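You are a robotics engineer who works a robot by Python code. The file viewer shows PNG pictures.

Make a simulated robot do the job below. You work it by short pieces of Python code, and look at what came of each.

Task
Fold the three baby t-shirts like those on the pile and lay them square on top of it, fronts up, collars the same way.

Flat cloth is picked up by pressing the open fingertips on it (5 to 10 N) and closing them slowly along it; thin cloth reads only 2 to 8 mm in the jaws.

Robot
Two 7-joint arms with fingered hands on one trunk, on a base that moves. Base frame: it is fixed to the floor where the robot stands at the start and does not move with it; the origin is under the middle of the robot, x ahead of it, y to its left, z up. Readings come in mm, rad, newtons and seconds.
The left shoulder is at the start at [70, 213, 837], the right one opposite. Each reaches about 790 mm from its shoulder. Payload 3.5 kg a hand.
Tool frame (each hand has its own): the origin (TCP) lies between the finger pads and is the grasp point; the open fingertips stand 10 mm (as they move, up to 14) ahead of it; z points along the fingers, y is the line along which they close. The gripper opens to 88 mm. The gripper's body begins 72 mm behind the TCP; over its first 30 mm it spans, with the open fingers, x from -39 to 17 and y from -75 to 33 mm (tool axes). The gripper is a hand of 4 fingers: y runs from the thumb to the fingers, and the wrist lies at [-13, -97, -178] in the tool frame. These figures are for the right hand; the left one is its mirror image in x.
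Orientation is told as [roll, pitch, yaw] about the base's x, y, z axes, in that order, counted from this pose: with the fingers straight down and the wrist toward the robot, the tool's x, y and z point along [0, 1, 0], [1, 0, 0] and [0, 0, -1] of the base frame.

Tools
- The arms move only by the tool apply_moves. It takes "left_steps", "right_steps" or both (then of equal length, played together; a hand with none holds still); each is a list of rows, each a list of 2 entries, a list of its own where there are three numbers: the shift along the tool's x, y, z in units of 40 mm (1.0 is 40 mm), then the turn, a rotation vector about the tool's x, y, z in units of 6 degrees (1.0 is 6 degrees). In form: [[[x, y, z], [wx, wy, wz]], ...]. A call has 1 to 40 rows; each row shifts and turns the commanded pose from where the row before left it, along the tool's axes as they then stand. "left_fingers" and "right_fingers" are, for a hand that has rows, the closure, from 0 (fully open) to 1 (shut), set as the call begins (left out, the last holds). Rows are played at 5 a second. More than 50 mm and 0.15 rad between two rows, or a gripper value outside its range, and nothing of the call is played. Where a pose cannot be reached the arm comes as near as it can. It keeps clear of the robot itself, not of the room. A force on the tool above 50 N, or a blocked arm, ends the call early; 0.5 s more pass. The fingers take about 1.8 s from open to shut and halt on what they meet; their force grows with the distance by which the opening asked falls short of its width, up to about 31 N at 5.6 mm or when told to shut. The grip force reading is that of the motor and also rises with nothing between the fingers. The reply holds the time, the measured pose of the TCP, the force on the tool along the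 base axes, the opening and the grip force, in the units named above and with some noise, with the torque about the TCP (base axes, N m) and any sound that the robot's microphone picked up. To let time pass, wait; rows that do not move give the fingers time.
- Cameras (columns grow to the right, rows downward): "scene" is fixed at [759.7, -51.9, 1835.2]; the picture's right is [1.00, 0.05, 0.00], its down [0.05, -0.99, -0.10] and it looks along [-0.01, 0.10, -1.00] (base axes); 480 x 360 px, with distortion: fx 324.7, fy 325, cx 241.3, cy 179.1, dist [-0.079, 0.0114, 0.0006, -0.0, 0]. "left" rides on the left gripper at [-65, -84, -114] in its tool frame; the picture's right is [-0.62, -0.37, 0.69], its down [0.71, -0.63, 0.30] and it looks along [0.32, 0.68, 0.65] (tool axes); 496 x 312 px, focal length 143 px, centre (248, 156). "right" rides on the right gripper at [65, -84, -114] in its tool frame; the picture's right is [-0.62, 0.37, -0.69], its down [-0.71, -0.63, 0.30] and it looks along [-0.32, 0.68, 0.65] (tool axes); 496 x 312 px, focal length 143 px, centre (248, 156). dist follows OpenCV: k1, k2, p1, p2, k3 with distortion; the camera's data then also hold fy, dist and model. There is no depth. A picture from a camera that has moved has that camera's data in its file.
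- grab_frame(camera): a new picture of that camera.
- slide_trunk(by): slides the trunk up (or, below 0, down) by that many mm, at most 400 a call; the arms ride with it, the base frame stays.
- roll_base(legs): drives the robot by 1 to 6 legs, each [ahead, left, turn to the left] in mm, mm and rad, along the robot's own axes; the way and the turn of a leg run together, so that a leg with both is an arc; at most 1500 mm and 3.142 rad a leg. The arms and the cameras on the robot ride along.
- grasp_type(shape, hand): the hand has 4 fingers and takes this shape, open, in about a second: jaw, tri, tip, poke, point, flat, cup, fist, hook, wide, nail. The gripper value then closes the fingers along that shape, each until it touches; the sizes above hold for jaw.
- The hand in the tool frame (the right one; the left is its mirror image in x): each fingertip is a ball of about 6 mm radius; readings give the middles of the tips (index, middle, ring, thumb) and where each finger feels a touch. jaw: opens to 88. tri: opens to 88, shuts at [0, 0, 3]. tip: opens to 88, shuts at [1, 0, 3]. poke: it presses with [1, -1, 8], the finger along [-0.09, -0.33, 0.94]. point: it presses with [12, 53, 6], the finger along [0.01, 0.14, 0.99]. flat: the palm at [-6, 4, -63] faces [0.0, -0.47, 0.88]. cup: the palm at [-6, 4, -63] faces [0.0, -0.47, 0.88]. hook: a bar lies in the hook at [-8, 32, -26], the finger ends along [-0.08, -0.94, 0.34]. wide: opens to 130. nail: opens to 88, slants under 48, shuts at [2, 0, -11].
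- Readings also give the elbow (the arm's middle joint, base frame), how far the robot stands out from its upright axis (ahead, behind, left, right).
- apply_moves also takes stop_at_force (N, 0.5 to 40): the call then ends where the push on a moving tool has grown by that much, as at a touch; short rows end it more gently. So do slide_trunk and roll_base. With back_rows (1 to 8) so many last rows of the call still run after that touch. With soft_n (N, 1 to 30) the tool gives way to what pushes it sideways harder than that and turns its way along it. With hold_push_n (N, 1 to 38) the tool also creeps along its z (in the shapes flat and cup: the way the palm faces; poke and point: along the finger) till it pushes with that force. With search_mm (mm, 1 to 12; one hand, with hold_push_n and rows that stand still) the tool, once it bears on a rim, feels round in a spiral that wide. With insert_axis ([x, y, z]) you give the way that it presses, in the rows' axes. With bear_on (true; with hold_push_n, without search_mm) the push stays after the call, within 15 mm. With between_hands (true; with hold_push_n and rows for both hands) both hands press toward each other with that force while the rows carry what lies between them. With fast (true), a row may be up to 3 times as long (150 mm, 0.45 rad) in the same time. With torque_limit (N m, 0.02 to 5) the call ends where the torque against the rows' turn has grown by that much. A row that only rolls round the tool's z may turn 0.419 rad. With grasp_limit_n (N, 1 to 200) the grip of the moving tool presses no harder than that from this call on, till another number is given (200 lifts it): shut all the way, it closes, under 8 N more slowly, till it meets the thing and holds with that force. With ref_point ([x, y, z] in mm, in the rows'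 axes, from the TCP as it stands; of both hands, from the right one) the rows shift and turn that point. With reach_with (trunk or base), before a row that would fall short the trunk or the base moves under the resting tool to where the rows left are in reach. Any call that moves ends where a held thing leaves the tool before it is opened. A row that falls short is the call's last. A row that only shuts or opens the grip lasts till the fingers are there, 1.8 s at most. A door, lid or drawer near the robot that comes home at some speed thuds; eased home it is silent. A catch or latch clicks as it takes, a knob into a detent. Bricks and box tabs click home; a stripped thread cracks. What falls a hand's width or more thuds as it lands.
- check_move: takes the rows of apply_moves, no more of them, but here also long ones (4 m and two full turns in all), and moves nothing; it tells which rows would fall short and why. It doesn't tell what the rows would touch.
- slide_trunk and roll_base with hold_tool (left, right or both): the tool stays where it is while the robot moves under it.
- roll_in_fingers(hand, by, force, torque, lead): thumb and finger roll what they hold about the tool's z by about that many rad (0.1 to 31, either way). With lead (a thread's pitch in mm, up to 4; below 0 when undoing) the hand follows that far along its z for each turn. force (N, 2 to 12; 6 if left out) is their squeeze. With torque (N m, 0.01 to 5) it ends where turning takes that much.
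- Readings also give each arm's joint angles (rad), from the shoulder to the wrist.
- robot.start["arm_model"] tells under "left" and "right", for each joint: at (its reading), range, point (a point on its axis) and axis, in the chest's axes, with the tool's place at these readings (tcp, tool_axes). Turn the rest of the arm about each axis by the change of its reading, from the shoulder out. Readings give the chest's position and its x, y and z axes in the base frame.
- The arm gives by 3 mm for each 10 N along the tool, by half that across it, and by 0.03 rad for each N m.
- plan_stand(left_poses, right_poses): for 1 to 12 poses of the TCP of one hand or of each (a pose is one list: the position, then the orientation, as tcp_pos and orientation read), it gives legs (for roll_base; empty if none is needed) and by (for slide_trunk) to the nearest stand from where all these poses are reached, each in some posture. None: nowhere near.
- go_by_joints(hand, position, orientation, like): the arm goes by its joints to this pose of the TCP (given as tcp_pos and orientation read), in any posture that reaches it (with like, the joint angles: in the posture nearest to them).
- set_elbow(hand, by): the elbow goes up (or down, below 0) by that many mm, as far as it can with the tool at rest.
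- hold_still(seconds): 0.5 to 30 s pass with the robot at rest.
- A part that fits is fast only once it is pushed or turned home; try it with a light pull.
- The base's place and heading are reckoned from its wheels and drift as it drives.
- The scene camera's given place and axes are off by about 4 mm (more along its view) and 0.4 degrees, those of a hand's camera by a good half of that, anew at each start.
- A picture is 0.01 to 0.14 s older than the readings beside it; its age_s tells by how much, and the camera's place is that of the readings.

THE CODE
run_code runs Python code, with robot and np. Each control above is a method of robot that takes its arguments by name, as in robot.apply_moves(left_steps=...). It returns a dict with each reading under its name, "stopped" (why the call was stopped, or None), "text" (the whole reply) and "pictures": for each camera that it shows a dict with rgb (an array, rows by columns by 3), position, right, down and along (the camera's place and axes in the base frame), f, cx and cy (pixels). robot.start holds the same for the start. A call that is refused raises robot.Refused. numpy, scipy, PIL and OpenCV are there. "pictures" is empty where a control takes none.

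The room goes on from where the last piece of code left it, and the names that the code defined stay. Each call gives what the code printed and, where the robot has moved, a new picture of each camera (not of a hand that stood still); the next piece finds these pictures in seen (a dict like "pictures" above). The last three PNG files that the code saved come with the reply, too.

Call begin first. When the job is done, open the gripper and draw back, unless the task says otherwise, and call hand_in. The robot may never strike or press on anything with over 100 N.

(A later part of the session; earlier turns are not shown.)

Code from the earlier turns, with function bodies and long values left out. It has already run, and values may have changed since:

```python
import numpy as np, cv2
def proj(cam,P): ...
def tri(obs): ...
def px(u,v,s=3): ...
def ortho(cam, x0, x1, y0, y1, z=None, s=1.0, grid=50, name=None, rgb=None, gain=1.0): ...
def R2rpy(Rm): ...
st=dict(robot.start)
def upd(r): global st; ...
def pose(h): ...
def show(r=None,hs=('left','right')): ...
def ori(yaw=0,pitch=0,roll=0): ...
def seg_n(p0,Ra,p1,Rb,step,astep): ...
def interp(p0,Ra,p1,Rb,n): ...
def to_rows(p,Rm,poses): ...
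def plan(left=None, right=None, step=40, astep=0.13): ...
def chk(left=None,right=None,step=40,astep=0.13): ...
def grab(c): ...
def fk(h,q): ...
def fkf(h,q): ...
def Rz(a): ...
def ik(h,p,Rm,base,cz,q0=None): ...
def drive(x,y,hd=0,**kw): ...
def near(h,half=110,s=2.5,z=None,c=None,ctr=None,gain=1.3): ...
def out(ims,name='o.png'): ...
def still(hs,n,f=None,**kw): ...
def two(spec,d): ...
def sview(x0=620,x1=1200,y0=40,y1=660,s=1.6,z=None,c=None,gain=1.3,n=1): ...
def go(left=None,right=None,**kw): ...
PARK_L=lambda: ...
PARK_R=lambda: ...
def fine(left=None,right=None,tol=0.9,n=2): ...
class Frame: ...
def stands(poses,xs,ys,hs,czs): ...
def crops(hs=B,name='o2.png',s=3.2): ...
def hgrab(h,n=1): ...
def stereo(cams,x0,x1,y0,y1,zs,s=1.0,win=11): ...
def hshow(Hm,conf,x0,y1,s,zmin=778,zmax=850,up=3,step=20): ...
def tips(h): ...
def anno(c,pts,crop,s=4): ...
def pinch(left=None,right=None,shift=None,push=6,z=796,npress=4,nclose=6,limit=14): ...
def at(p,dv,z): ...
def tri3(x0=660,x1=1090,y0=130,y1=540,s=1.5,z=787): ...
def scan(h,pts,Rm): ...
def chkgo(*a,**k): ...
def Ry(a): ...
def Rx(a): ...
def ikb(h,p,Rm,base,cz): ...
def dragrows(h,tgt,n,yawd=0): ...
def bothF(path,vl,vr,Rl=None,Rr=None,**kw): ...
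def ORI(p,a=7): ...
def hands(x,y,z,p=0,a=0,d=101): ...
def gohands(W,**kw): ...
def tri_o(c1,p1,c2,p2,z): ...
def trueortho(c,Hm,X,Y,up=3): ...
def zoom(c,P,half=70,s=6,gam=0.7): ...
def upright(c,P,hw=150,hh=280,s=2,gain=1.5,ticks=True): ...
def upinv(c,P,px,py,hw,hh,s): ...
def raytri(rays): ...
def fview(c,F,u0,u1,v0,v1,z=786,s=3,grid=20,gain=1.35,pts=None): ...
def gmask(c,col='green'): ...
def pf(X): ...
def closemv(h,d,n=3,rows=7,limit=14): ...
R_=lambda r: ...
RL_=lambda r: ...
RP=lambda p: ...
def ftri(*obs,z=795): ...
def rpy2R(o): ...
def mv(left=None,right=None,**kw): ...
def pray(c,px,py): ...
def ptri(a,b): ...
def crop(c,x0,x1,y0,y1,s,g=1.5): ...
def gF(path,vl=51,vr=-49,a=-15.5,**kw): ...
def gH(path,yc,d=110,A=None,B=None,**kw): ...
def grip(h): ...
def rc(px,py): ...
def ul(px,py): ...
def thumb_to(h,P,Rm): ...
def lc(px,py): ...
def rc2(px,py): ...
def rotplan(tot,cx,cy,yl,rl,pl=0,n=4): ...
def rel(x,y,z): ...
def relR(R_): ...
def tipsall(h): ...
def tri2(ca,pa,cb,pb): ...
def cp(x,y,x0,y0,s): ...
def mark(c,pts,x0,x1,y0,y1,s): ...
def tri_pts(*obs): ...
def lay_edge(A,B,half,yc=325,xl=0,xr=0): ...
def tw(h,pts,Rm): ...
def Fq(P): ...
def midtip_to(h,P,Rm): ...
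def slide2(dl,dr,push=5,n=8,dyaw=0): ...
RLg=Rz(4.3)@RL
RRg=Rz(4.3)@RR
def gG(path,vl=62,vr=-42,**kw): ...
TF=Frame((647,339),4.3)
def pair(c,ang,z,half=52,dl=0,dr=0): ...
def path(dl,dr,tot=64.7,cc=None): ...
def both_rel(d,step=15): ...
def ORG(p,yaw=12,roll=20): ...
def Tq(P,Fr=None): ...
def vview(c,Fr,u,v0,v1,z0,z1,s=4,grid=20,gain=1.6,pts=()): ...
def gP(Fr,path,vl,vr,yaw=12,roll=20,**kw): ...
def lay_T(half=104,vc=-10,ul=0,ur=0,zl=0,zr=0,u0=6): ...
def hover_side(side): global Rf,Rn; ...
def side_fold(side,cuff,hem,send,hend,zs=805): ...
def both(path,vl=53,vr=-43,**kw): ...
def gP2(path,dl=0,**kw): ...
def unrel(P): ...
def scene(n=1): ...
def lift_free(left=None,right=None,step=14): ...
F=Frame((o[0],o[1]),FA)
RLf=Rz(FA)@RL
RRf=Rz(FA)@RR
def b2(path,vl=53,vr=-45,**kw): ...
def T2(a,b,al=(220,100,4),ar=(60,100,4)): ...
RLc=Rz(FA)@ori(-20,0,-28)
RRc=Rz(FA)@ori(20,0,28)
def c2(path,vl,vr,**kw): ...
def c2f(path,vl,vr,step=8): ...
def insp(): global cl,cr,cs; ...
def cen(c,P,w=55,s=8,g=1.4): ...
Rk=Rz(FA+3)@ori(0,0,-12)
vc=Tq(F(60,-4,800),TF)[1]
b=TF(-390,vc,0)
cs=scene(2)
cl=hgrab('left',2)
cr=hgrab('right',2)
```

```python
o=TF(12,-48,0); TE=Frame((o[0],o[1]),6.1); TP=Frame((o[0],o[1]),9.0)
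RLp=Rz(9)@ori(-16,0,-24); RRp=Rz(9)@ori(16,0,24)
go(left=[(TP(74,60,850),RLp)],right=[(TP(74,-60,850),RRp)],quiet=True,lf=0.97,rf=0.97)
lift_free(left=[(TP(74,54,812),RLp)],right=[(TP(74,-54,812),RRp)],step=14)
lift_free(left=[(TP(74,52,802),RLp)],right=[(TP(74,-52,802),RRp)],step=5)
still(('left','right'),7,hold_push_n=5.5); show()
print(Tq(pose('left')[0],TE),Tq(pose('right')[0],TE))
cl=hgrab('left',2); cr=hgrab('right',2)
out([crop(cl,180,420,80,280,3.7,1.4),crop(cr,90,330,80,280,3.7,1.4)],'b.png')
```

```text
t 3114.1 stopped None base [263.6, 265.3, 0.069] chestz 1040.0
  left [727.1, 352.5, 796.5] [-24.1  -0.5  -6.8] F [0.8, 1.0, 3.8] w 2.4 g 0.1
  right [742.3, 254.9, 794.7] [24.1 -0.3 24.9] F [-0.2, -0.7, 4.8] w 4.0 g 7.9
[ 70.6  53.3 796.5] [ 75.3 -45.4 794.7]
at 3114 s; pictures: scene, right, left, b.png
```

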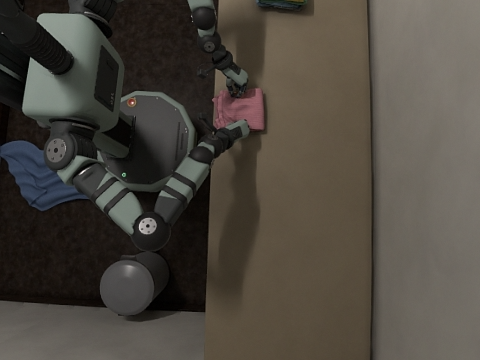

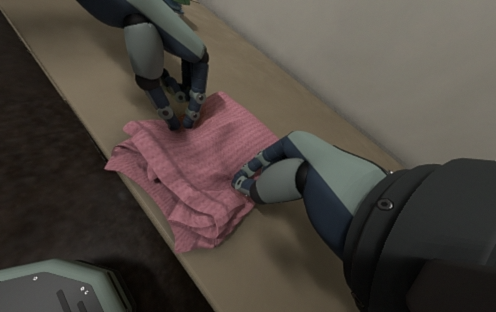

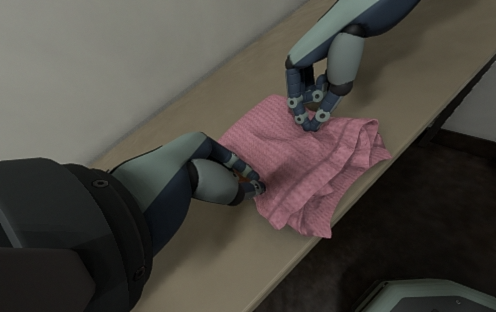

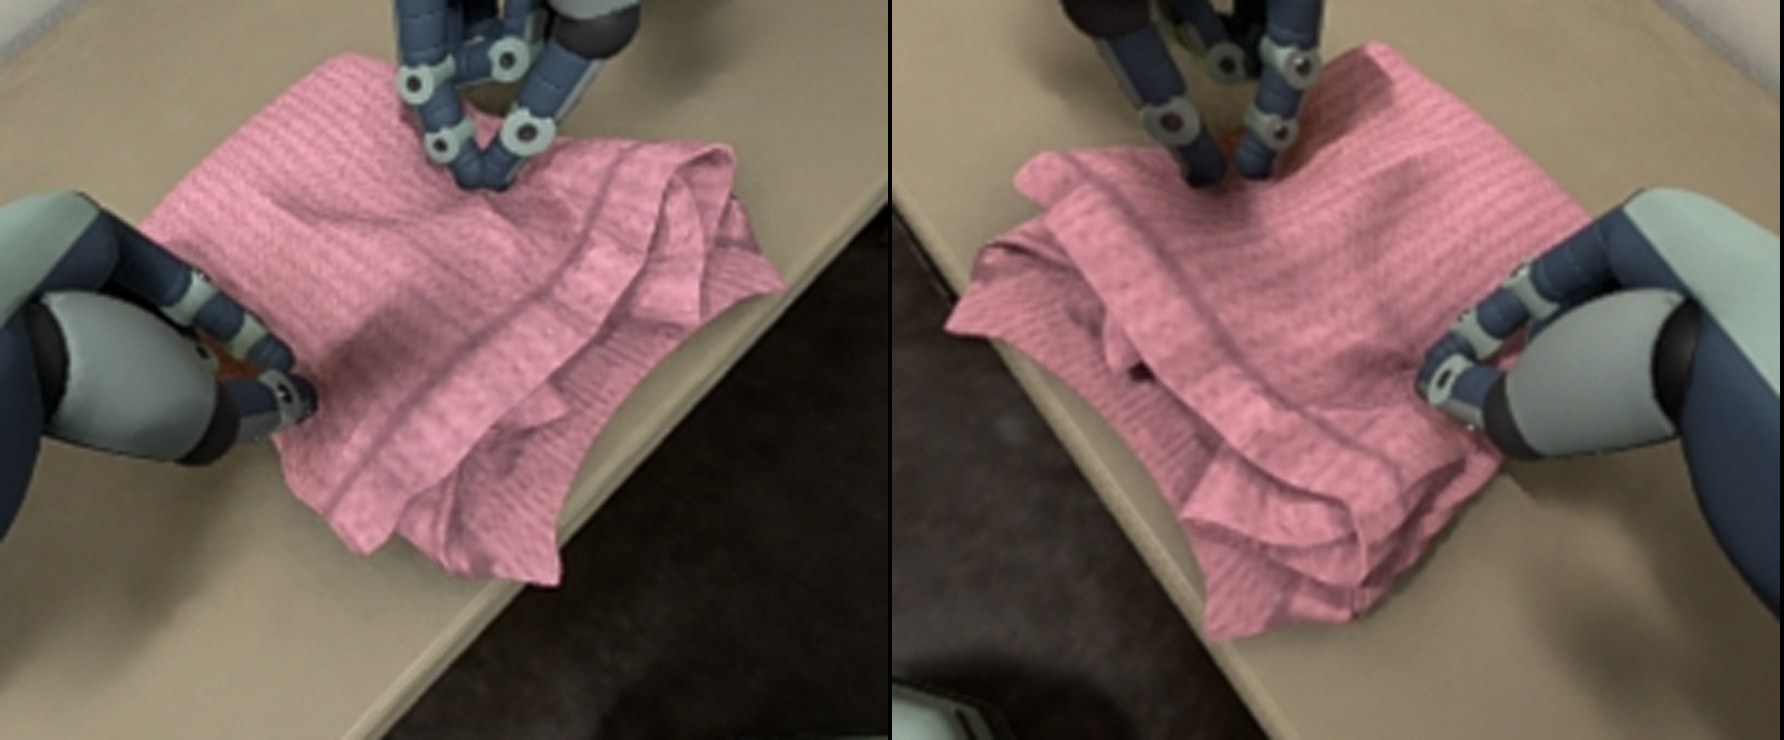

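```python
eU=TE(1,0,0)-TE(0,0,0); eV=TE(0,1,0)-TE(0,0,0)
slide2(-28*eU+2*eV,-32.5*eU-2*eV,push=5.5,n=8,dyaw=-3)
print(Tq(pose('left')[0],TE),Tq(pose('right')[0],TE))
cl=hgrab('left',2); cr=hgrab('right',2); cs=scene(2)
out([crop(cl,180,420,80,280,3.7,1.4),crop(cr,90,330,80,280,3.7,1.4)],'b.png')
out([fview(cs,TE,-80,160,-110,110,z=790,s=2.7,gain=1.2),fview(cl,TE,-80,160,-110,110,z=785,s=2.7,gain=1.4),fview(cr,TE,-80,160,-110,110,z=785,s=2.7,gain=1.4)],'a.png')
```

```text
t 3116.4 stopped None base [263.6, 265.3, 0.069] chestz 1040.0
  left [698.5, 348.8, 793.1] [-24.1  -0.5  -9.8] F [1.4, -0.4, 5.9] w 4.8 g 12.4
  right [711.0, 251.5, 795.3] [24.2 -0.3 22.5] F [1.9, 0.1, 4.9] w 2.4 g 1.1
[ 41.8  52.6 793.1] [ 43.9 -45.5 795.3]
at 3116 s; pictures: scene, right, left, b.png, a.png
```

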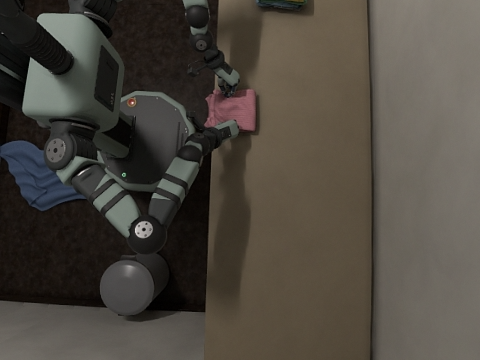

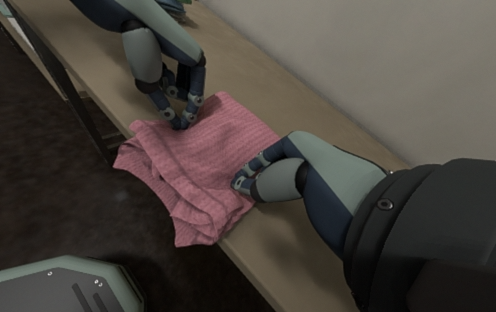

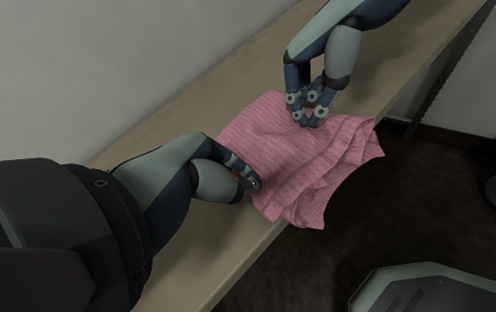

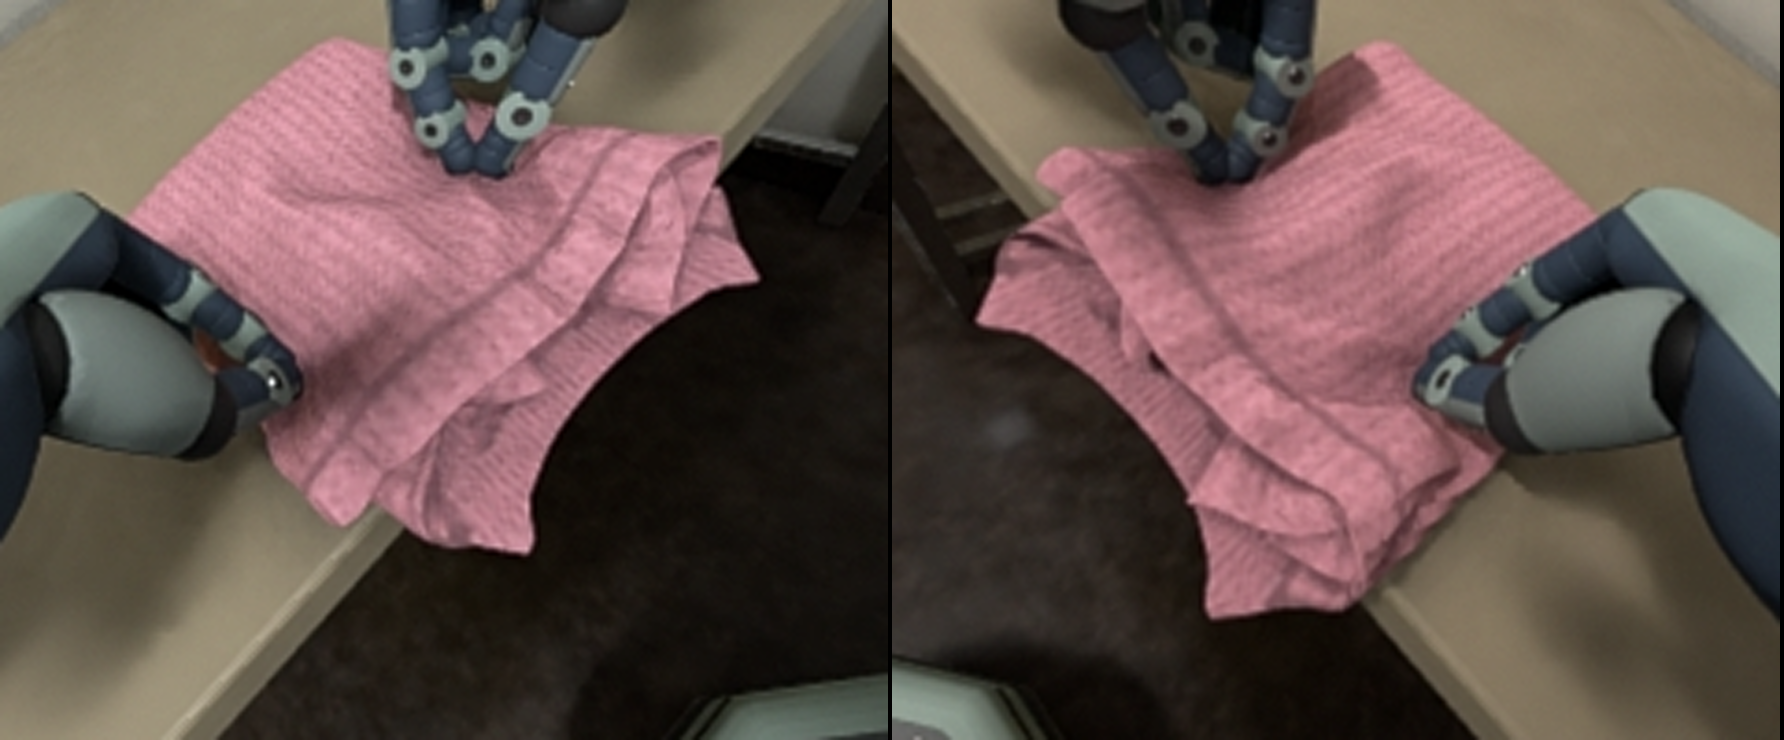

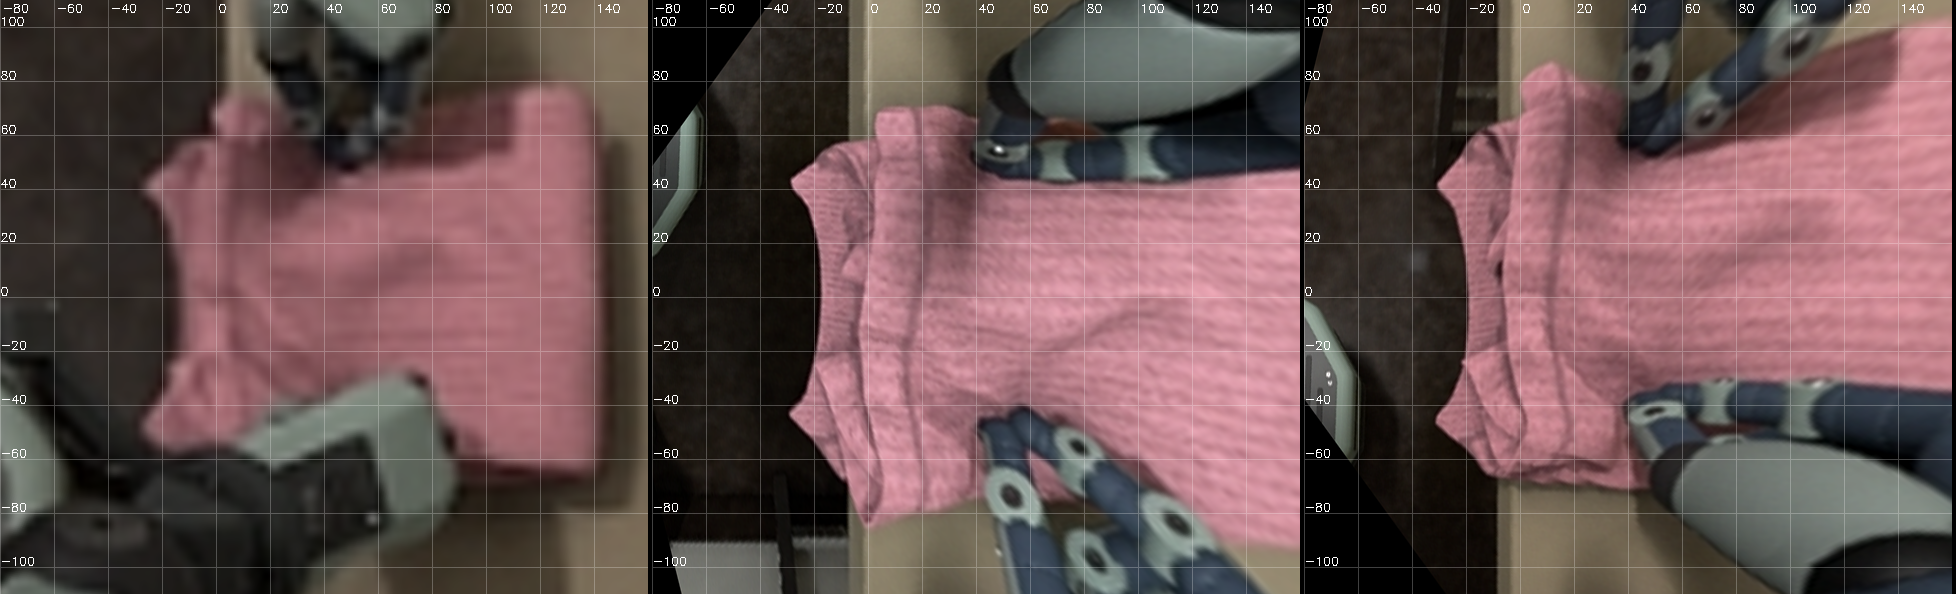

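```python
slide2(-24*eU+2*eV,-25*eU-2*eV,push=5.5,n=8)
print(Tq(pose('left')[0],TE),Tq(pose('right')[0],TE))
pl,Rl=pose('left'); pr,Rr=pose('right')
try:
    go(left=[(pl+[0,0,8]+2*eV,Rl)],right=[(pr+[0,0,8]-2*eV,Rr)],lf=0.82,rf=0.82,quiet=True,step=4)
except RuntimeError as e: print(e)
show()
r=upd(robot.slide_trunk(by=40)); show()
cl=hgrab('left',2); cr=hgrab('right',2); cs=scene(2)
out([crop(cl,180,420,80,280,3.7,1.4),crop(cr,90,330,80,280,3.7,1.4)],'b.png')
out([fview(cs,TE,-80,160,-110,110,z=790,s=2.7,gain=1.2),fview(cl,TE,-80,160,-110,110,z=790,s=2.7,gain=1.4),fview(cr,TE,-80,160,-110,110,z=790,s=2.7,gain=1.4)],'a.png')
```

```text
t 3118.5 stopped None base [263.6, 265.3, 0.069] chestz 1040.0
  left [674.9, 349.4, 793.0] [-24.1  -0.6  -9.8] F [1.4, 0.2, 5.7] w 4.8 g 11.7
  right [686.8, 247.7, 795.9] [24.2 -0.3 22.4] F [1.8, -0.7, 6.3] w 0.0 g 0.5
[ 18.4  55.7 793. ] [ 19.4 -46.7 795.9]
t 3119.5 stopped None base [263.6, 265.3, 0.069] chestz 1039.9
  left [672.9, 350.5, 798.4] [-23.9  -0.4  -9.7] F [0.0, 0.8, 0.8] w 16.1 g 0.0
  right [686.3, 244.2, 802.9] [23.9 -0.1 21.9] F [0.2, 0.6, 0.1] w 21.0 g 7.9
t 3120.5 stopped the held thing left the tool; the commanded pose is now the measured one base [263.7, 265.3, 0.069] chestz 1055.7
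  left [674.5, 352.1, 818.2] [-23.9  -0.4  -9.7] F [-0.2, -0.2, 0.3] w 17.5 g 0.1
  right [686.7, 243.8, 823.7] [23.9  0.  21.9] F [-0.2, 0.3, -0.5] w 17.3 g 0.2
at 3121 s; pictures: scene, right, left, b.png, a.png
```

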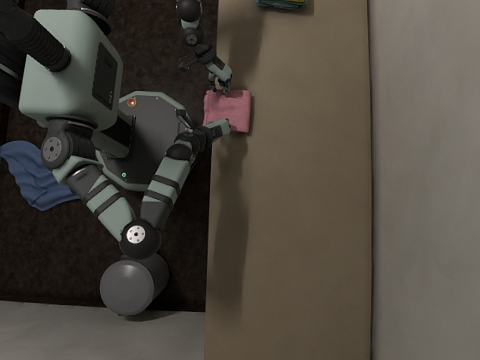

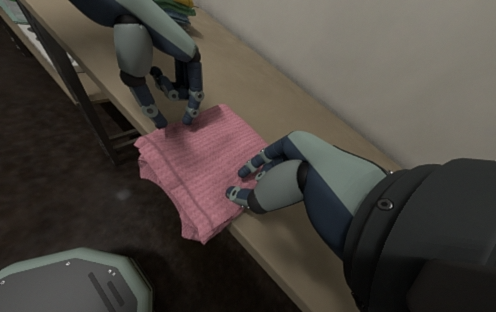

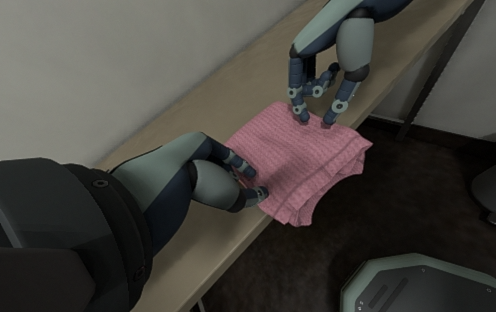

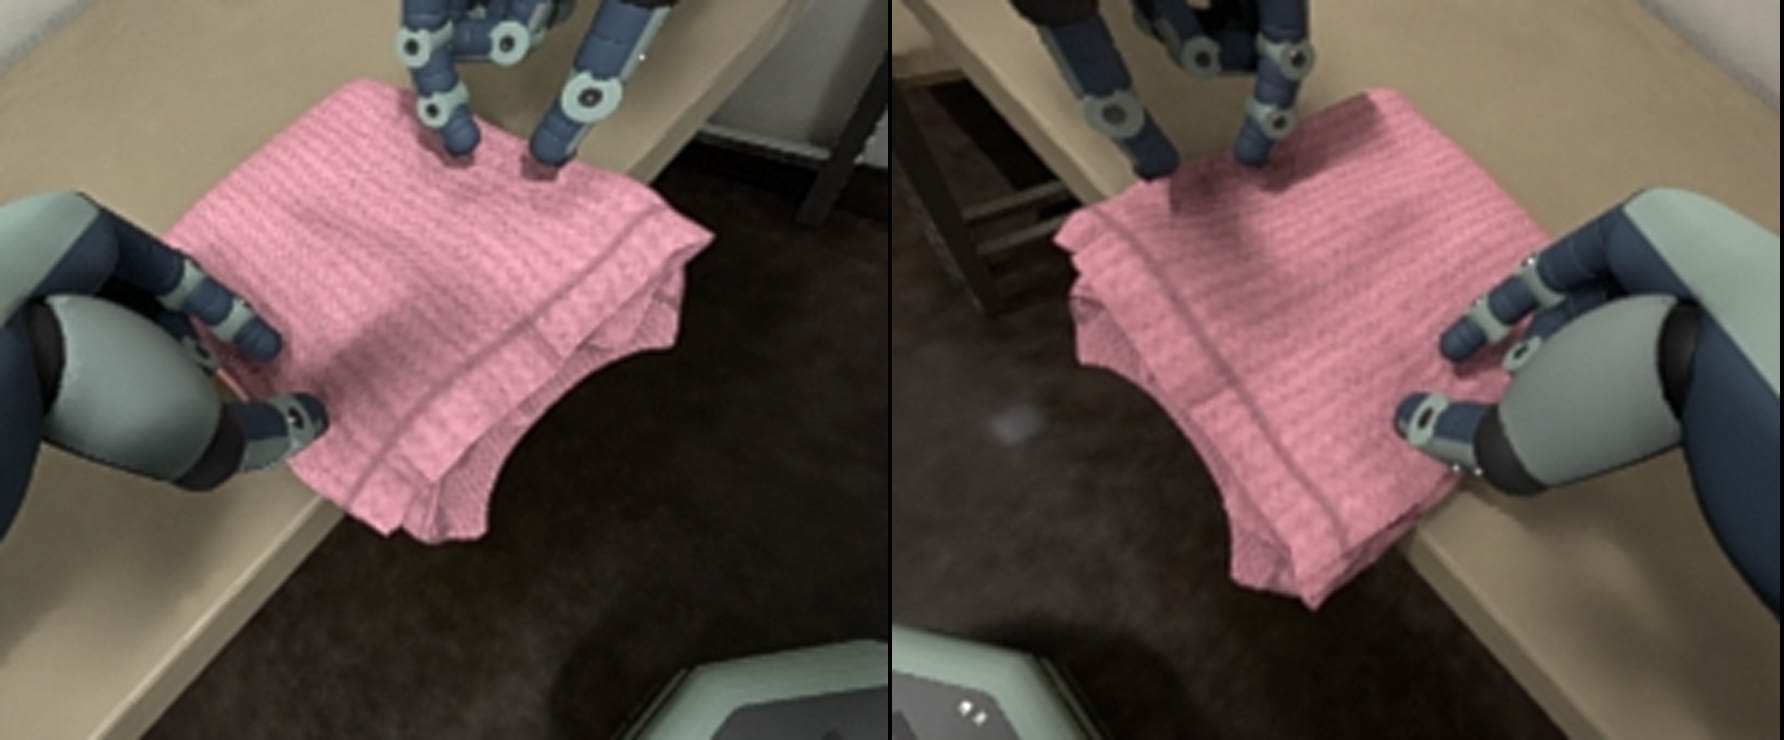

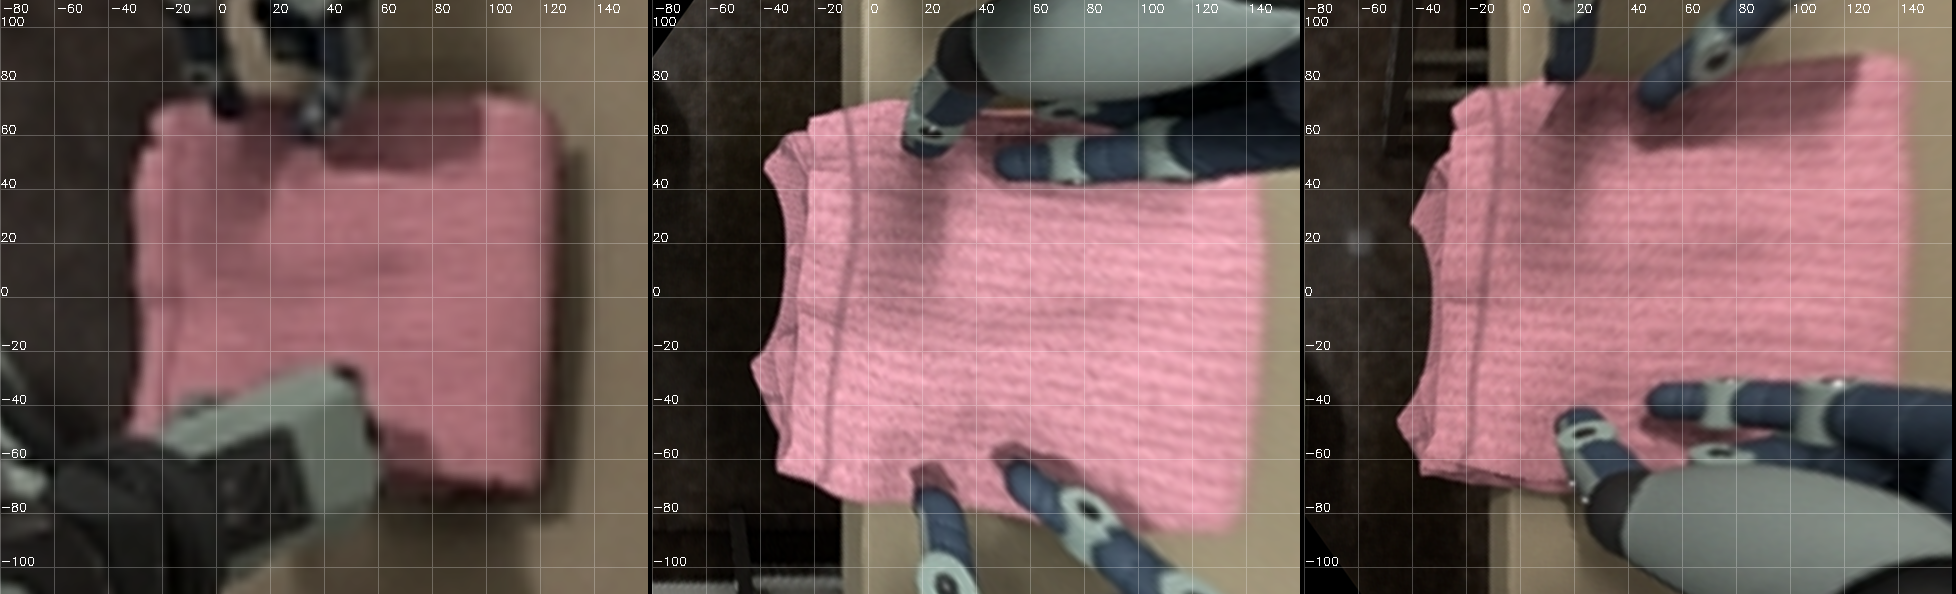

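```python
r=upd(robot.slide_trunk(by=1180-st['chest position'][2])); show()
o=TE(-12,2,0); TC=Frame((o[0],o[1]),4.3)
b=TC(-470,0,0); drive(b[0],b[1],4.3); show()
gP(TC,[(-60,900,-30),(-100,850,-50),(-100,810,-65)],55,-55,lf=0,rf=0); show()
cl=hgrab('left',2); cr=hgrab('right',2); cs=scene(2)
out([vview(cl,TC,-20,-100,100,730,850,s=4.5),vview(cr,TC,-20,-100,100,730,850,s=4.5)],'b.png')
out([fview(cs,TC,-80,160,-110,110,z=790,s=2.7,gain=1.2),fview(cl,TC,-80,160,-110,110,z=780,s=2.7,gain=1.4),fview(cr,TC,-80,160,-110,110,z=780,s=2.7,gain=1.4)],'a.png')
```

```text
t 3122.5 stopped None base [263.6, 265.3, 0.069] chestz 1179.9
  left [672.8, 350.6, 943.4] [-23.9  -0.4  -9.7] F [-0.3, -0.2, 0.3] w 17.5 g 0.1
  right [686.5, 243.2, 947.0] [23.9 -0.1 21.9] F [-0.4, 0.1, 1.3] w 17.7 g 0.0
base [180.7, 256.0, 0.068] None
t 3124.2 stopped None base [180.7, 256.0, 0.068] chestz 1178.0
  left [591.7, 343.2, 942.8] [-23.9  -0.4  -9.7] F [0.1, -0.3, -0.8] w 17.5 g 0.0
  right [602.9, 237.0, 947.9] [23.9 -0.1 21.9] F [-0.2, 0.6, 0.5] w 17.7 g 0.0
t 3127.0 stopped None base [180.8, 256.0, 0.068] chestz 1178.6
  left [545.2, 340.4, 812.2] [  4.4 -62.4 -22.7] F [-0.5, -0.4, 0.3] w 86.2 g 0.0
  right [554.5, 229.4, 809.4] [ -3.7 -62.5  30.7] F [0.0, 0.0, 0.2] w 85.8 g 0.1
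at 3127 s; pictures: scene, right, left, b.png, a.png
```

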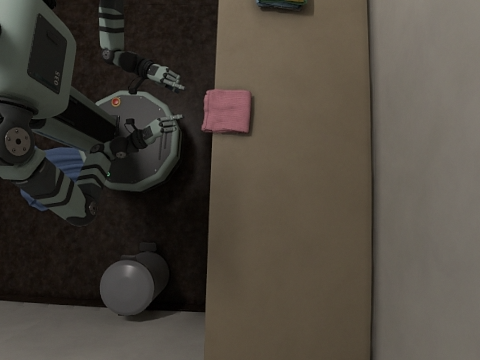

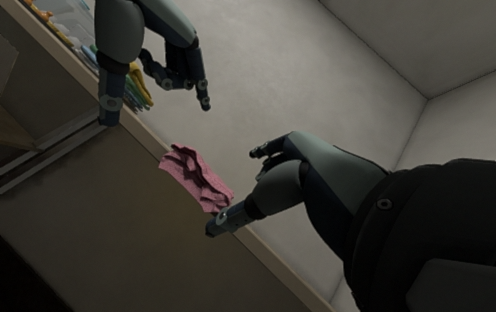

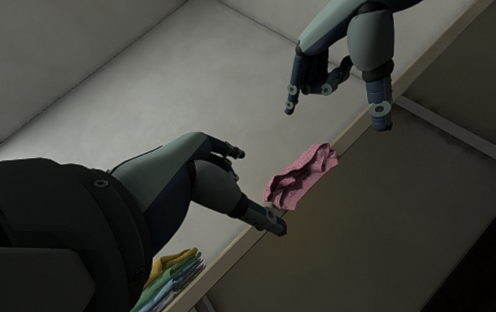

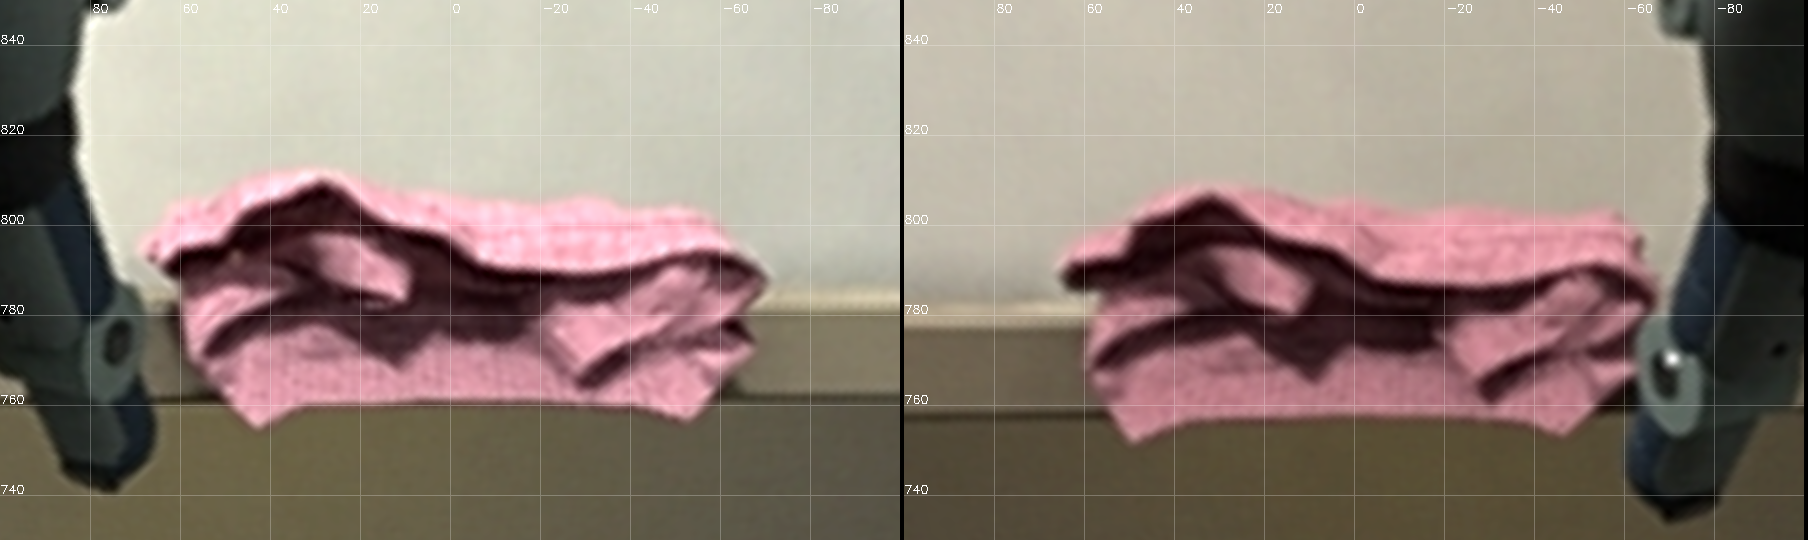

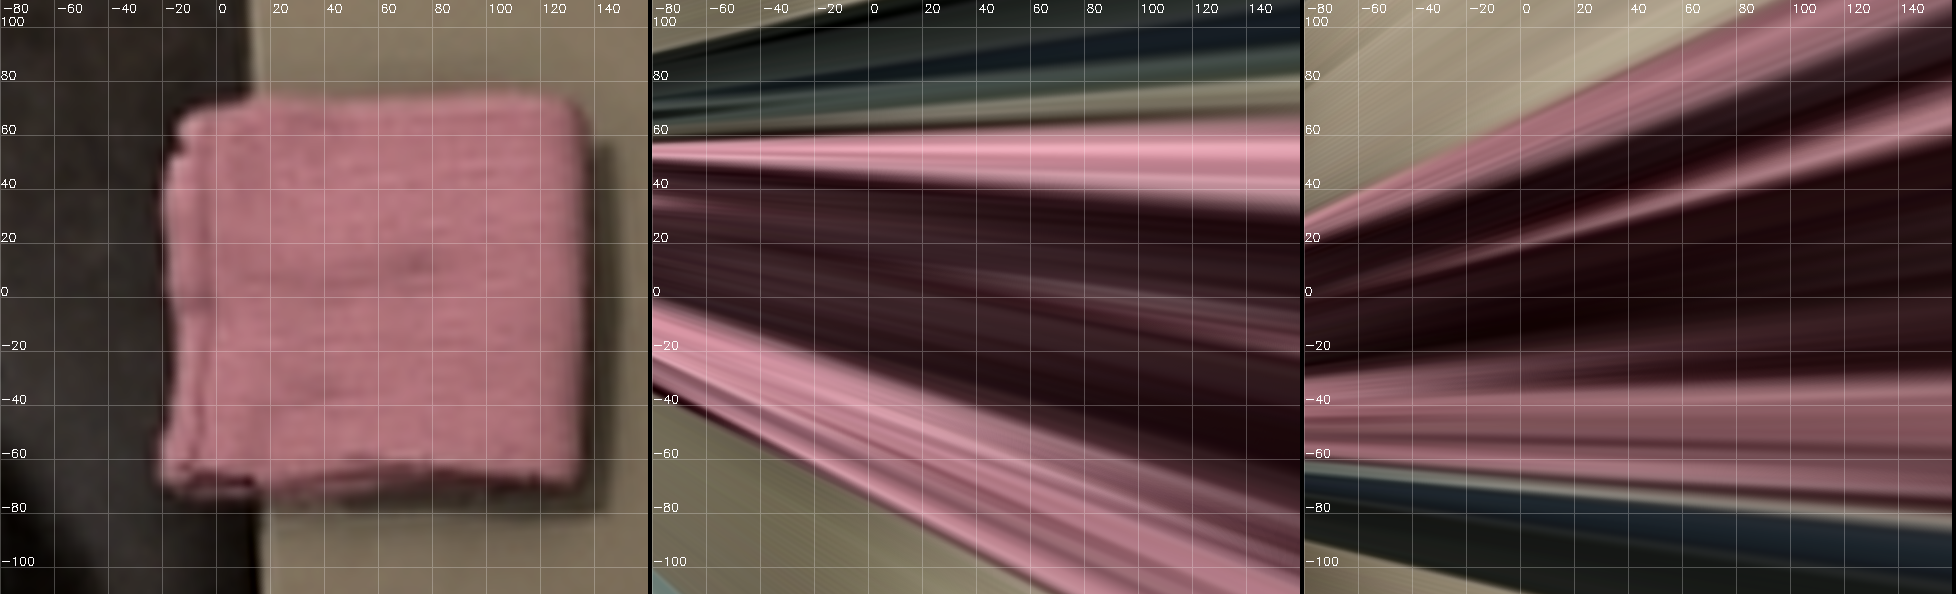

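```python
gP(TC,[(-80,777,-80)],47,-50); show()
gP(TC,[(-5,777,-80)],47,-50,step=10,stop_at_force=3); show()
print([Tq(t,TC) for h in ('left','right') for t in np.array(tips(h))[[0,3]]])
cl=hgrab('left',2); cr=hgrab('right',2)
out([crop(cl,170,420,60,270,3.6,1.8),crop(cr,80,330,60,270,3.6,1.8)],'b.png')
```

```text
t 3128.1 stopped None base [180.8, 256.0, 0.068] chestz 1178.1
  left [566.1, 332.4, 774.9] [ 28.8 -74.6 -45.5] F [-0.7, 0.4, 0.4] w 86.2 g 0.1
  right [575.1, 236.6, 779.3] [-29.9 -74.4  55.3] F [-0.3, -0.8, -0.3] w 85.8 g 0.1
t 3131.6 stopped None base [180.8, 256.0, 0.068] chestz 1179.2
  left [644.7, 339.1, 777.8] [ 29.7 -74.5 -46.5] F [-0.8, -0.5, 0.1] w 86.2 g 0.0
  right [649.4, 241.6, 773.6] [-29.7 -74.3  55. ] F [0.4, -0.1, 1.0] w 85.8 g 0.0
Traceback (most recent call last):
  File "code555", line 3, in <module>
    print([Tq(t,TC) for h in ('left','right') for t in np.array(tips(h))[[0,3]]])
                                                       ~~~~~~~~~~~~~~~~~^^^^^^^
IndexError: index 3 is out of bounds for axis 0 with size 2
at 3132 s; pictures: scene, right, left
```

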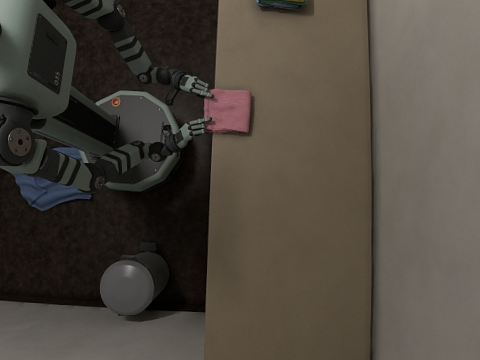

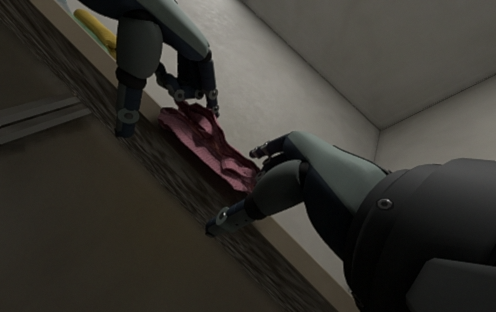

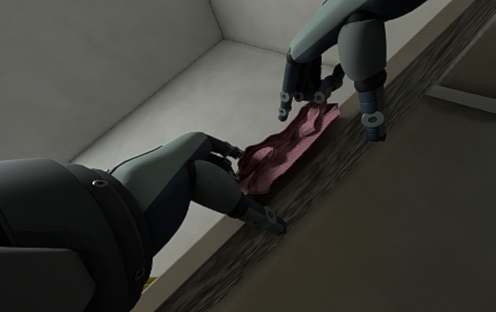

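```python
print([Tq(t,TC) for h in ('left','right') for t in tips(h)])
gP(TC,[(-5,791,-80)],47,-50,step=4,lf=0.4,rf=0.4); still(('left','right'),2); show()
print([Tq(t,TC) for h in ('left','right') for t in tips(h)])
cl=hgrab('left',2); cr=hgrab('right',2); cs=scene(2)
out([crop(cl,170,420,60,270,3.6,2.0),crop(cr,80,330,60,270,3.6,2.0)],'b.png')
out([fview(cs,TC,-80,160,-110,110,z=800,s=2.7,gain=1.2)],'a.png')
```

```text
[array([  7.8,  35.7, 823.2]), array([ -9.3,  56.5, 728.6]), array([  4.7, -40.8, 819.8]), array([-12.4, -60.7, 725.3])]
t 3133.5 stopped None base [180.8, 256.0, 0.068] chestz 1178.7
  left [640.8, 340.0, 791.0] [ 29.8 -74.4 -46.6] F [-0.1, 0.1, -0.4] w 52.5 g 0.1
  right [648.2, 243.1, 791.7] [-29.7 -74.3  55.1] F [0.3, -0.4, -1.1] w 52.2 g 0.0
[array([  3.2,  39.7, 820.4]), array([ -9.8,  54.2, 758.5]), array([  2.3, -41.2, 822.1]), array([ -9.4, -55.1, 759.8])]
at 3134 s; pictures: scene, right, left, b.png, a.png
```

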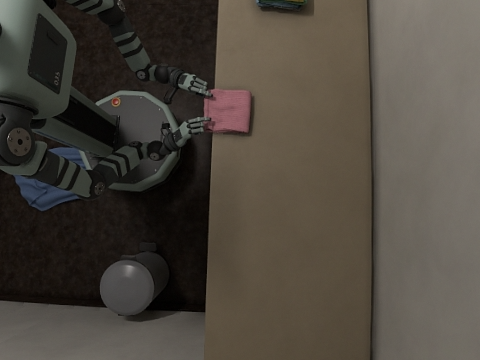

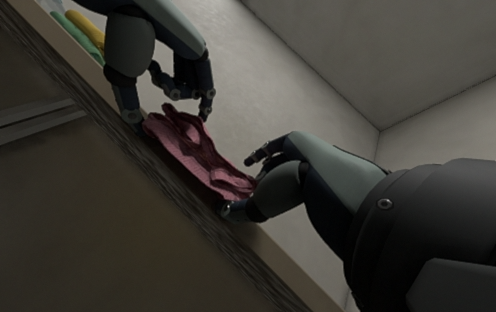

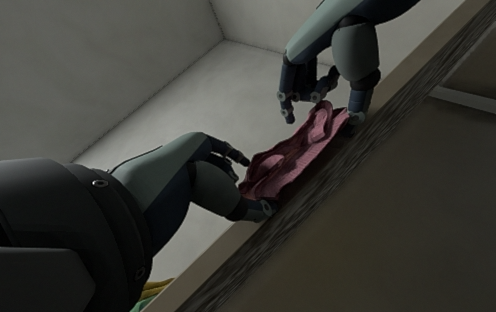

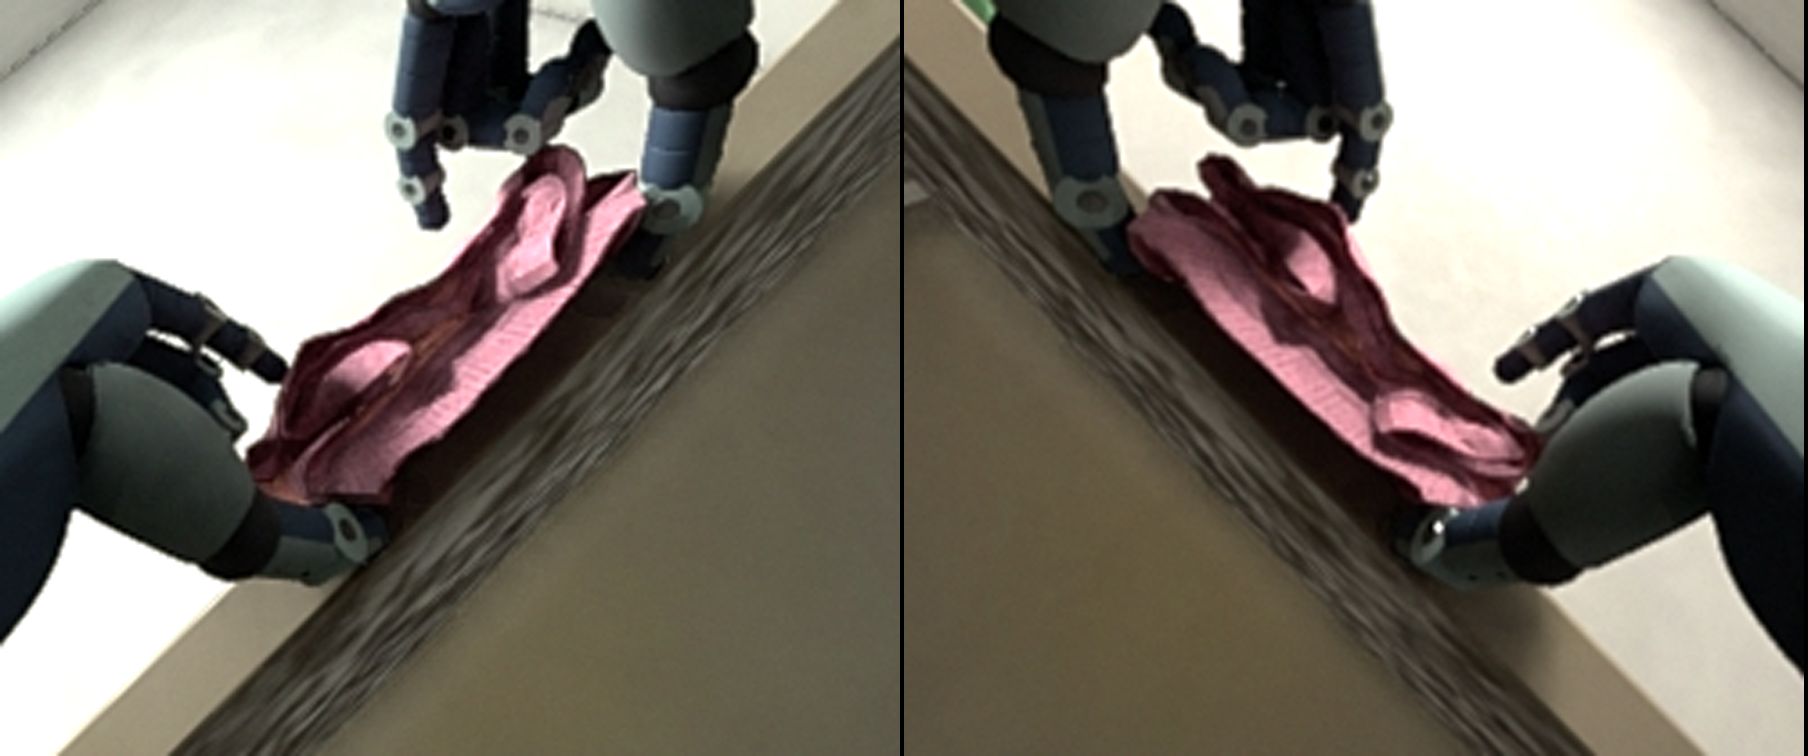

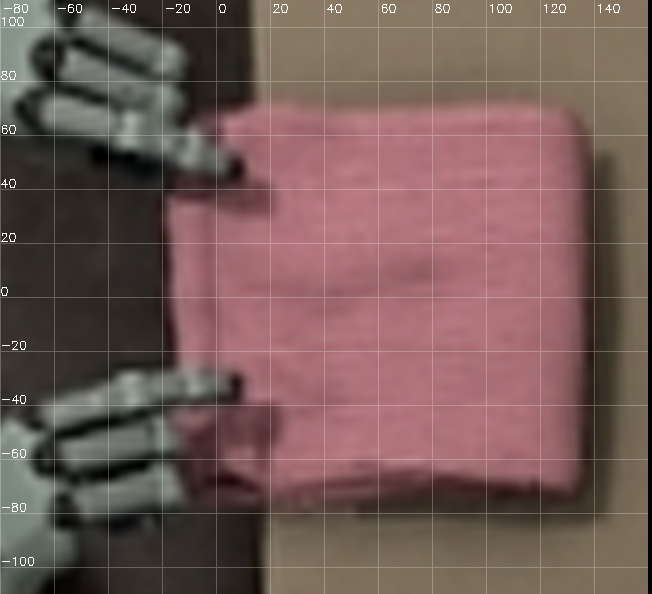

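```python
gP(TC,[(0,791,-80)],47,-49,step=3,stop_at_force=3); show()
still(('left','right'),8,f=1.0,grasp_limit_n=12); show()
print([Tq(t,TC) for h in ('left','right') for t in tips(h)]); print(st['left_fingertips'][::3],st['right_fingertips'][::3])
cl=hgrab('left',2); cr=hgrab('right',2); cs=scene(2)
out([crop(cl,170,420,60,270,3.6,2.0),crop(cr,80,330,60,270,3.6,2.0)],'b.png')
out([fview(cs,TC,-80,160,-110,110,z=800,s=2.7,gain=1.2)],'a.png')
```

```text
t 3134.6 stopped None base [180.8, 256.0, 0.068] chestz 1178.7
  left [646.0, 339.3, 790.5] [ 29.8 -74.4 -46.6] F [0.0, -0.9, -0.9] w 52.5 g 0.0
  right [655.0, 244.7, 789.6] [-29.6 -74.7  55. ] F [-0.4, 0.4, -1.3] w 52.2 g 0.0
t 3137.7 stopped None base [180.8, 256.0, 0.068] chestz 1178.8
  left [644.7, 340.0, 792.0] [ 29.8 -74.6 -46.5] F [-1.5, -1.5, 2.1] w 0.0 g 10.8
  right [654.7, 244.4, 789.8] [-29.6 -74.7  54.9] F [-0.1, -0.3, 0.3] w 0.0 g 12.0
[array([ -2. ,  37.8, 792. ]), array([ -2.2,  48. , 779.1]), array([  5.1, -45.5, 794. ]), array([  1.9, -49.7, 778. ])]
[[-8.9, 2.0, 3.4], [-1.3, -12.5, 2.8]] [[0.6, 5.4, 4.1], [0.0, -11.4, 3.5]]
at 3138 s; pictures: scene, right, left, b.png, a.png
```

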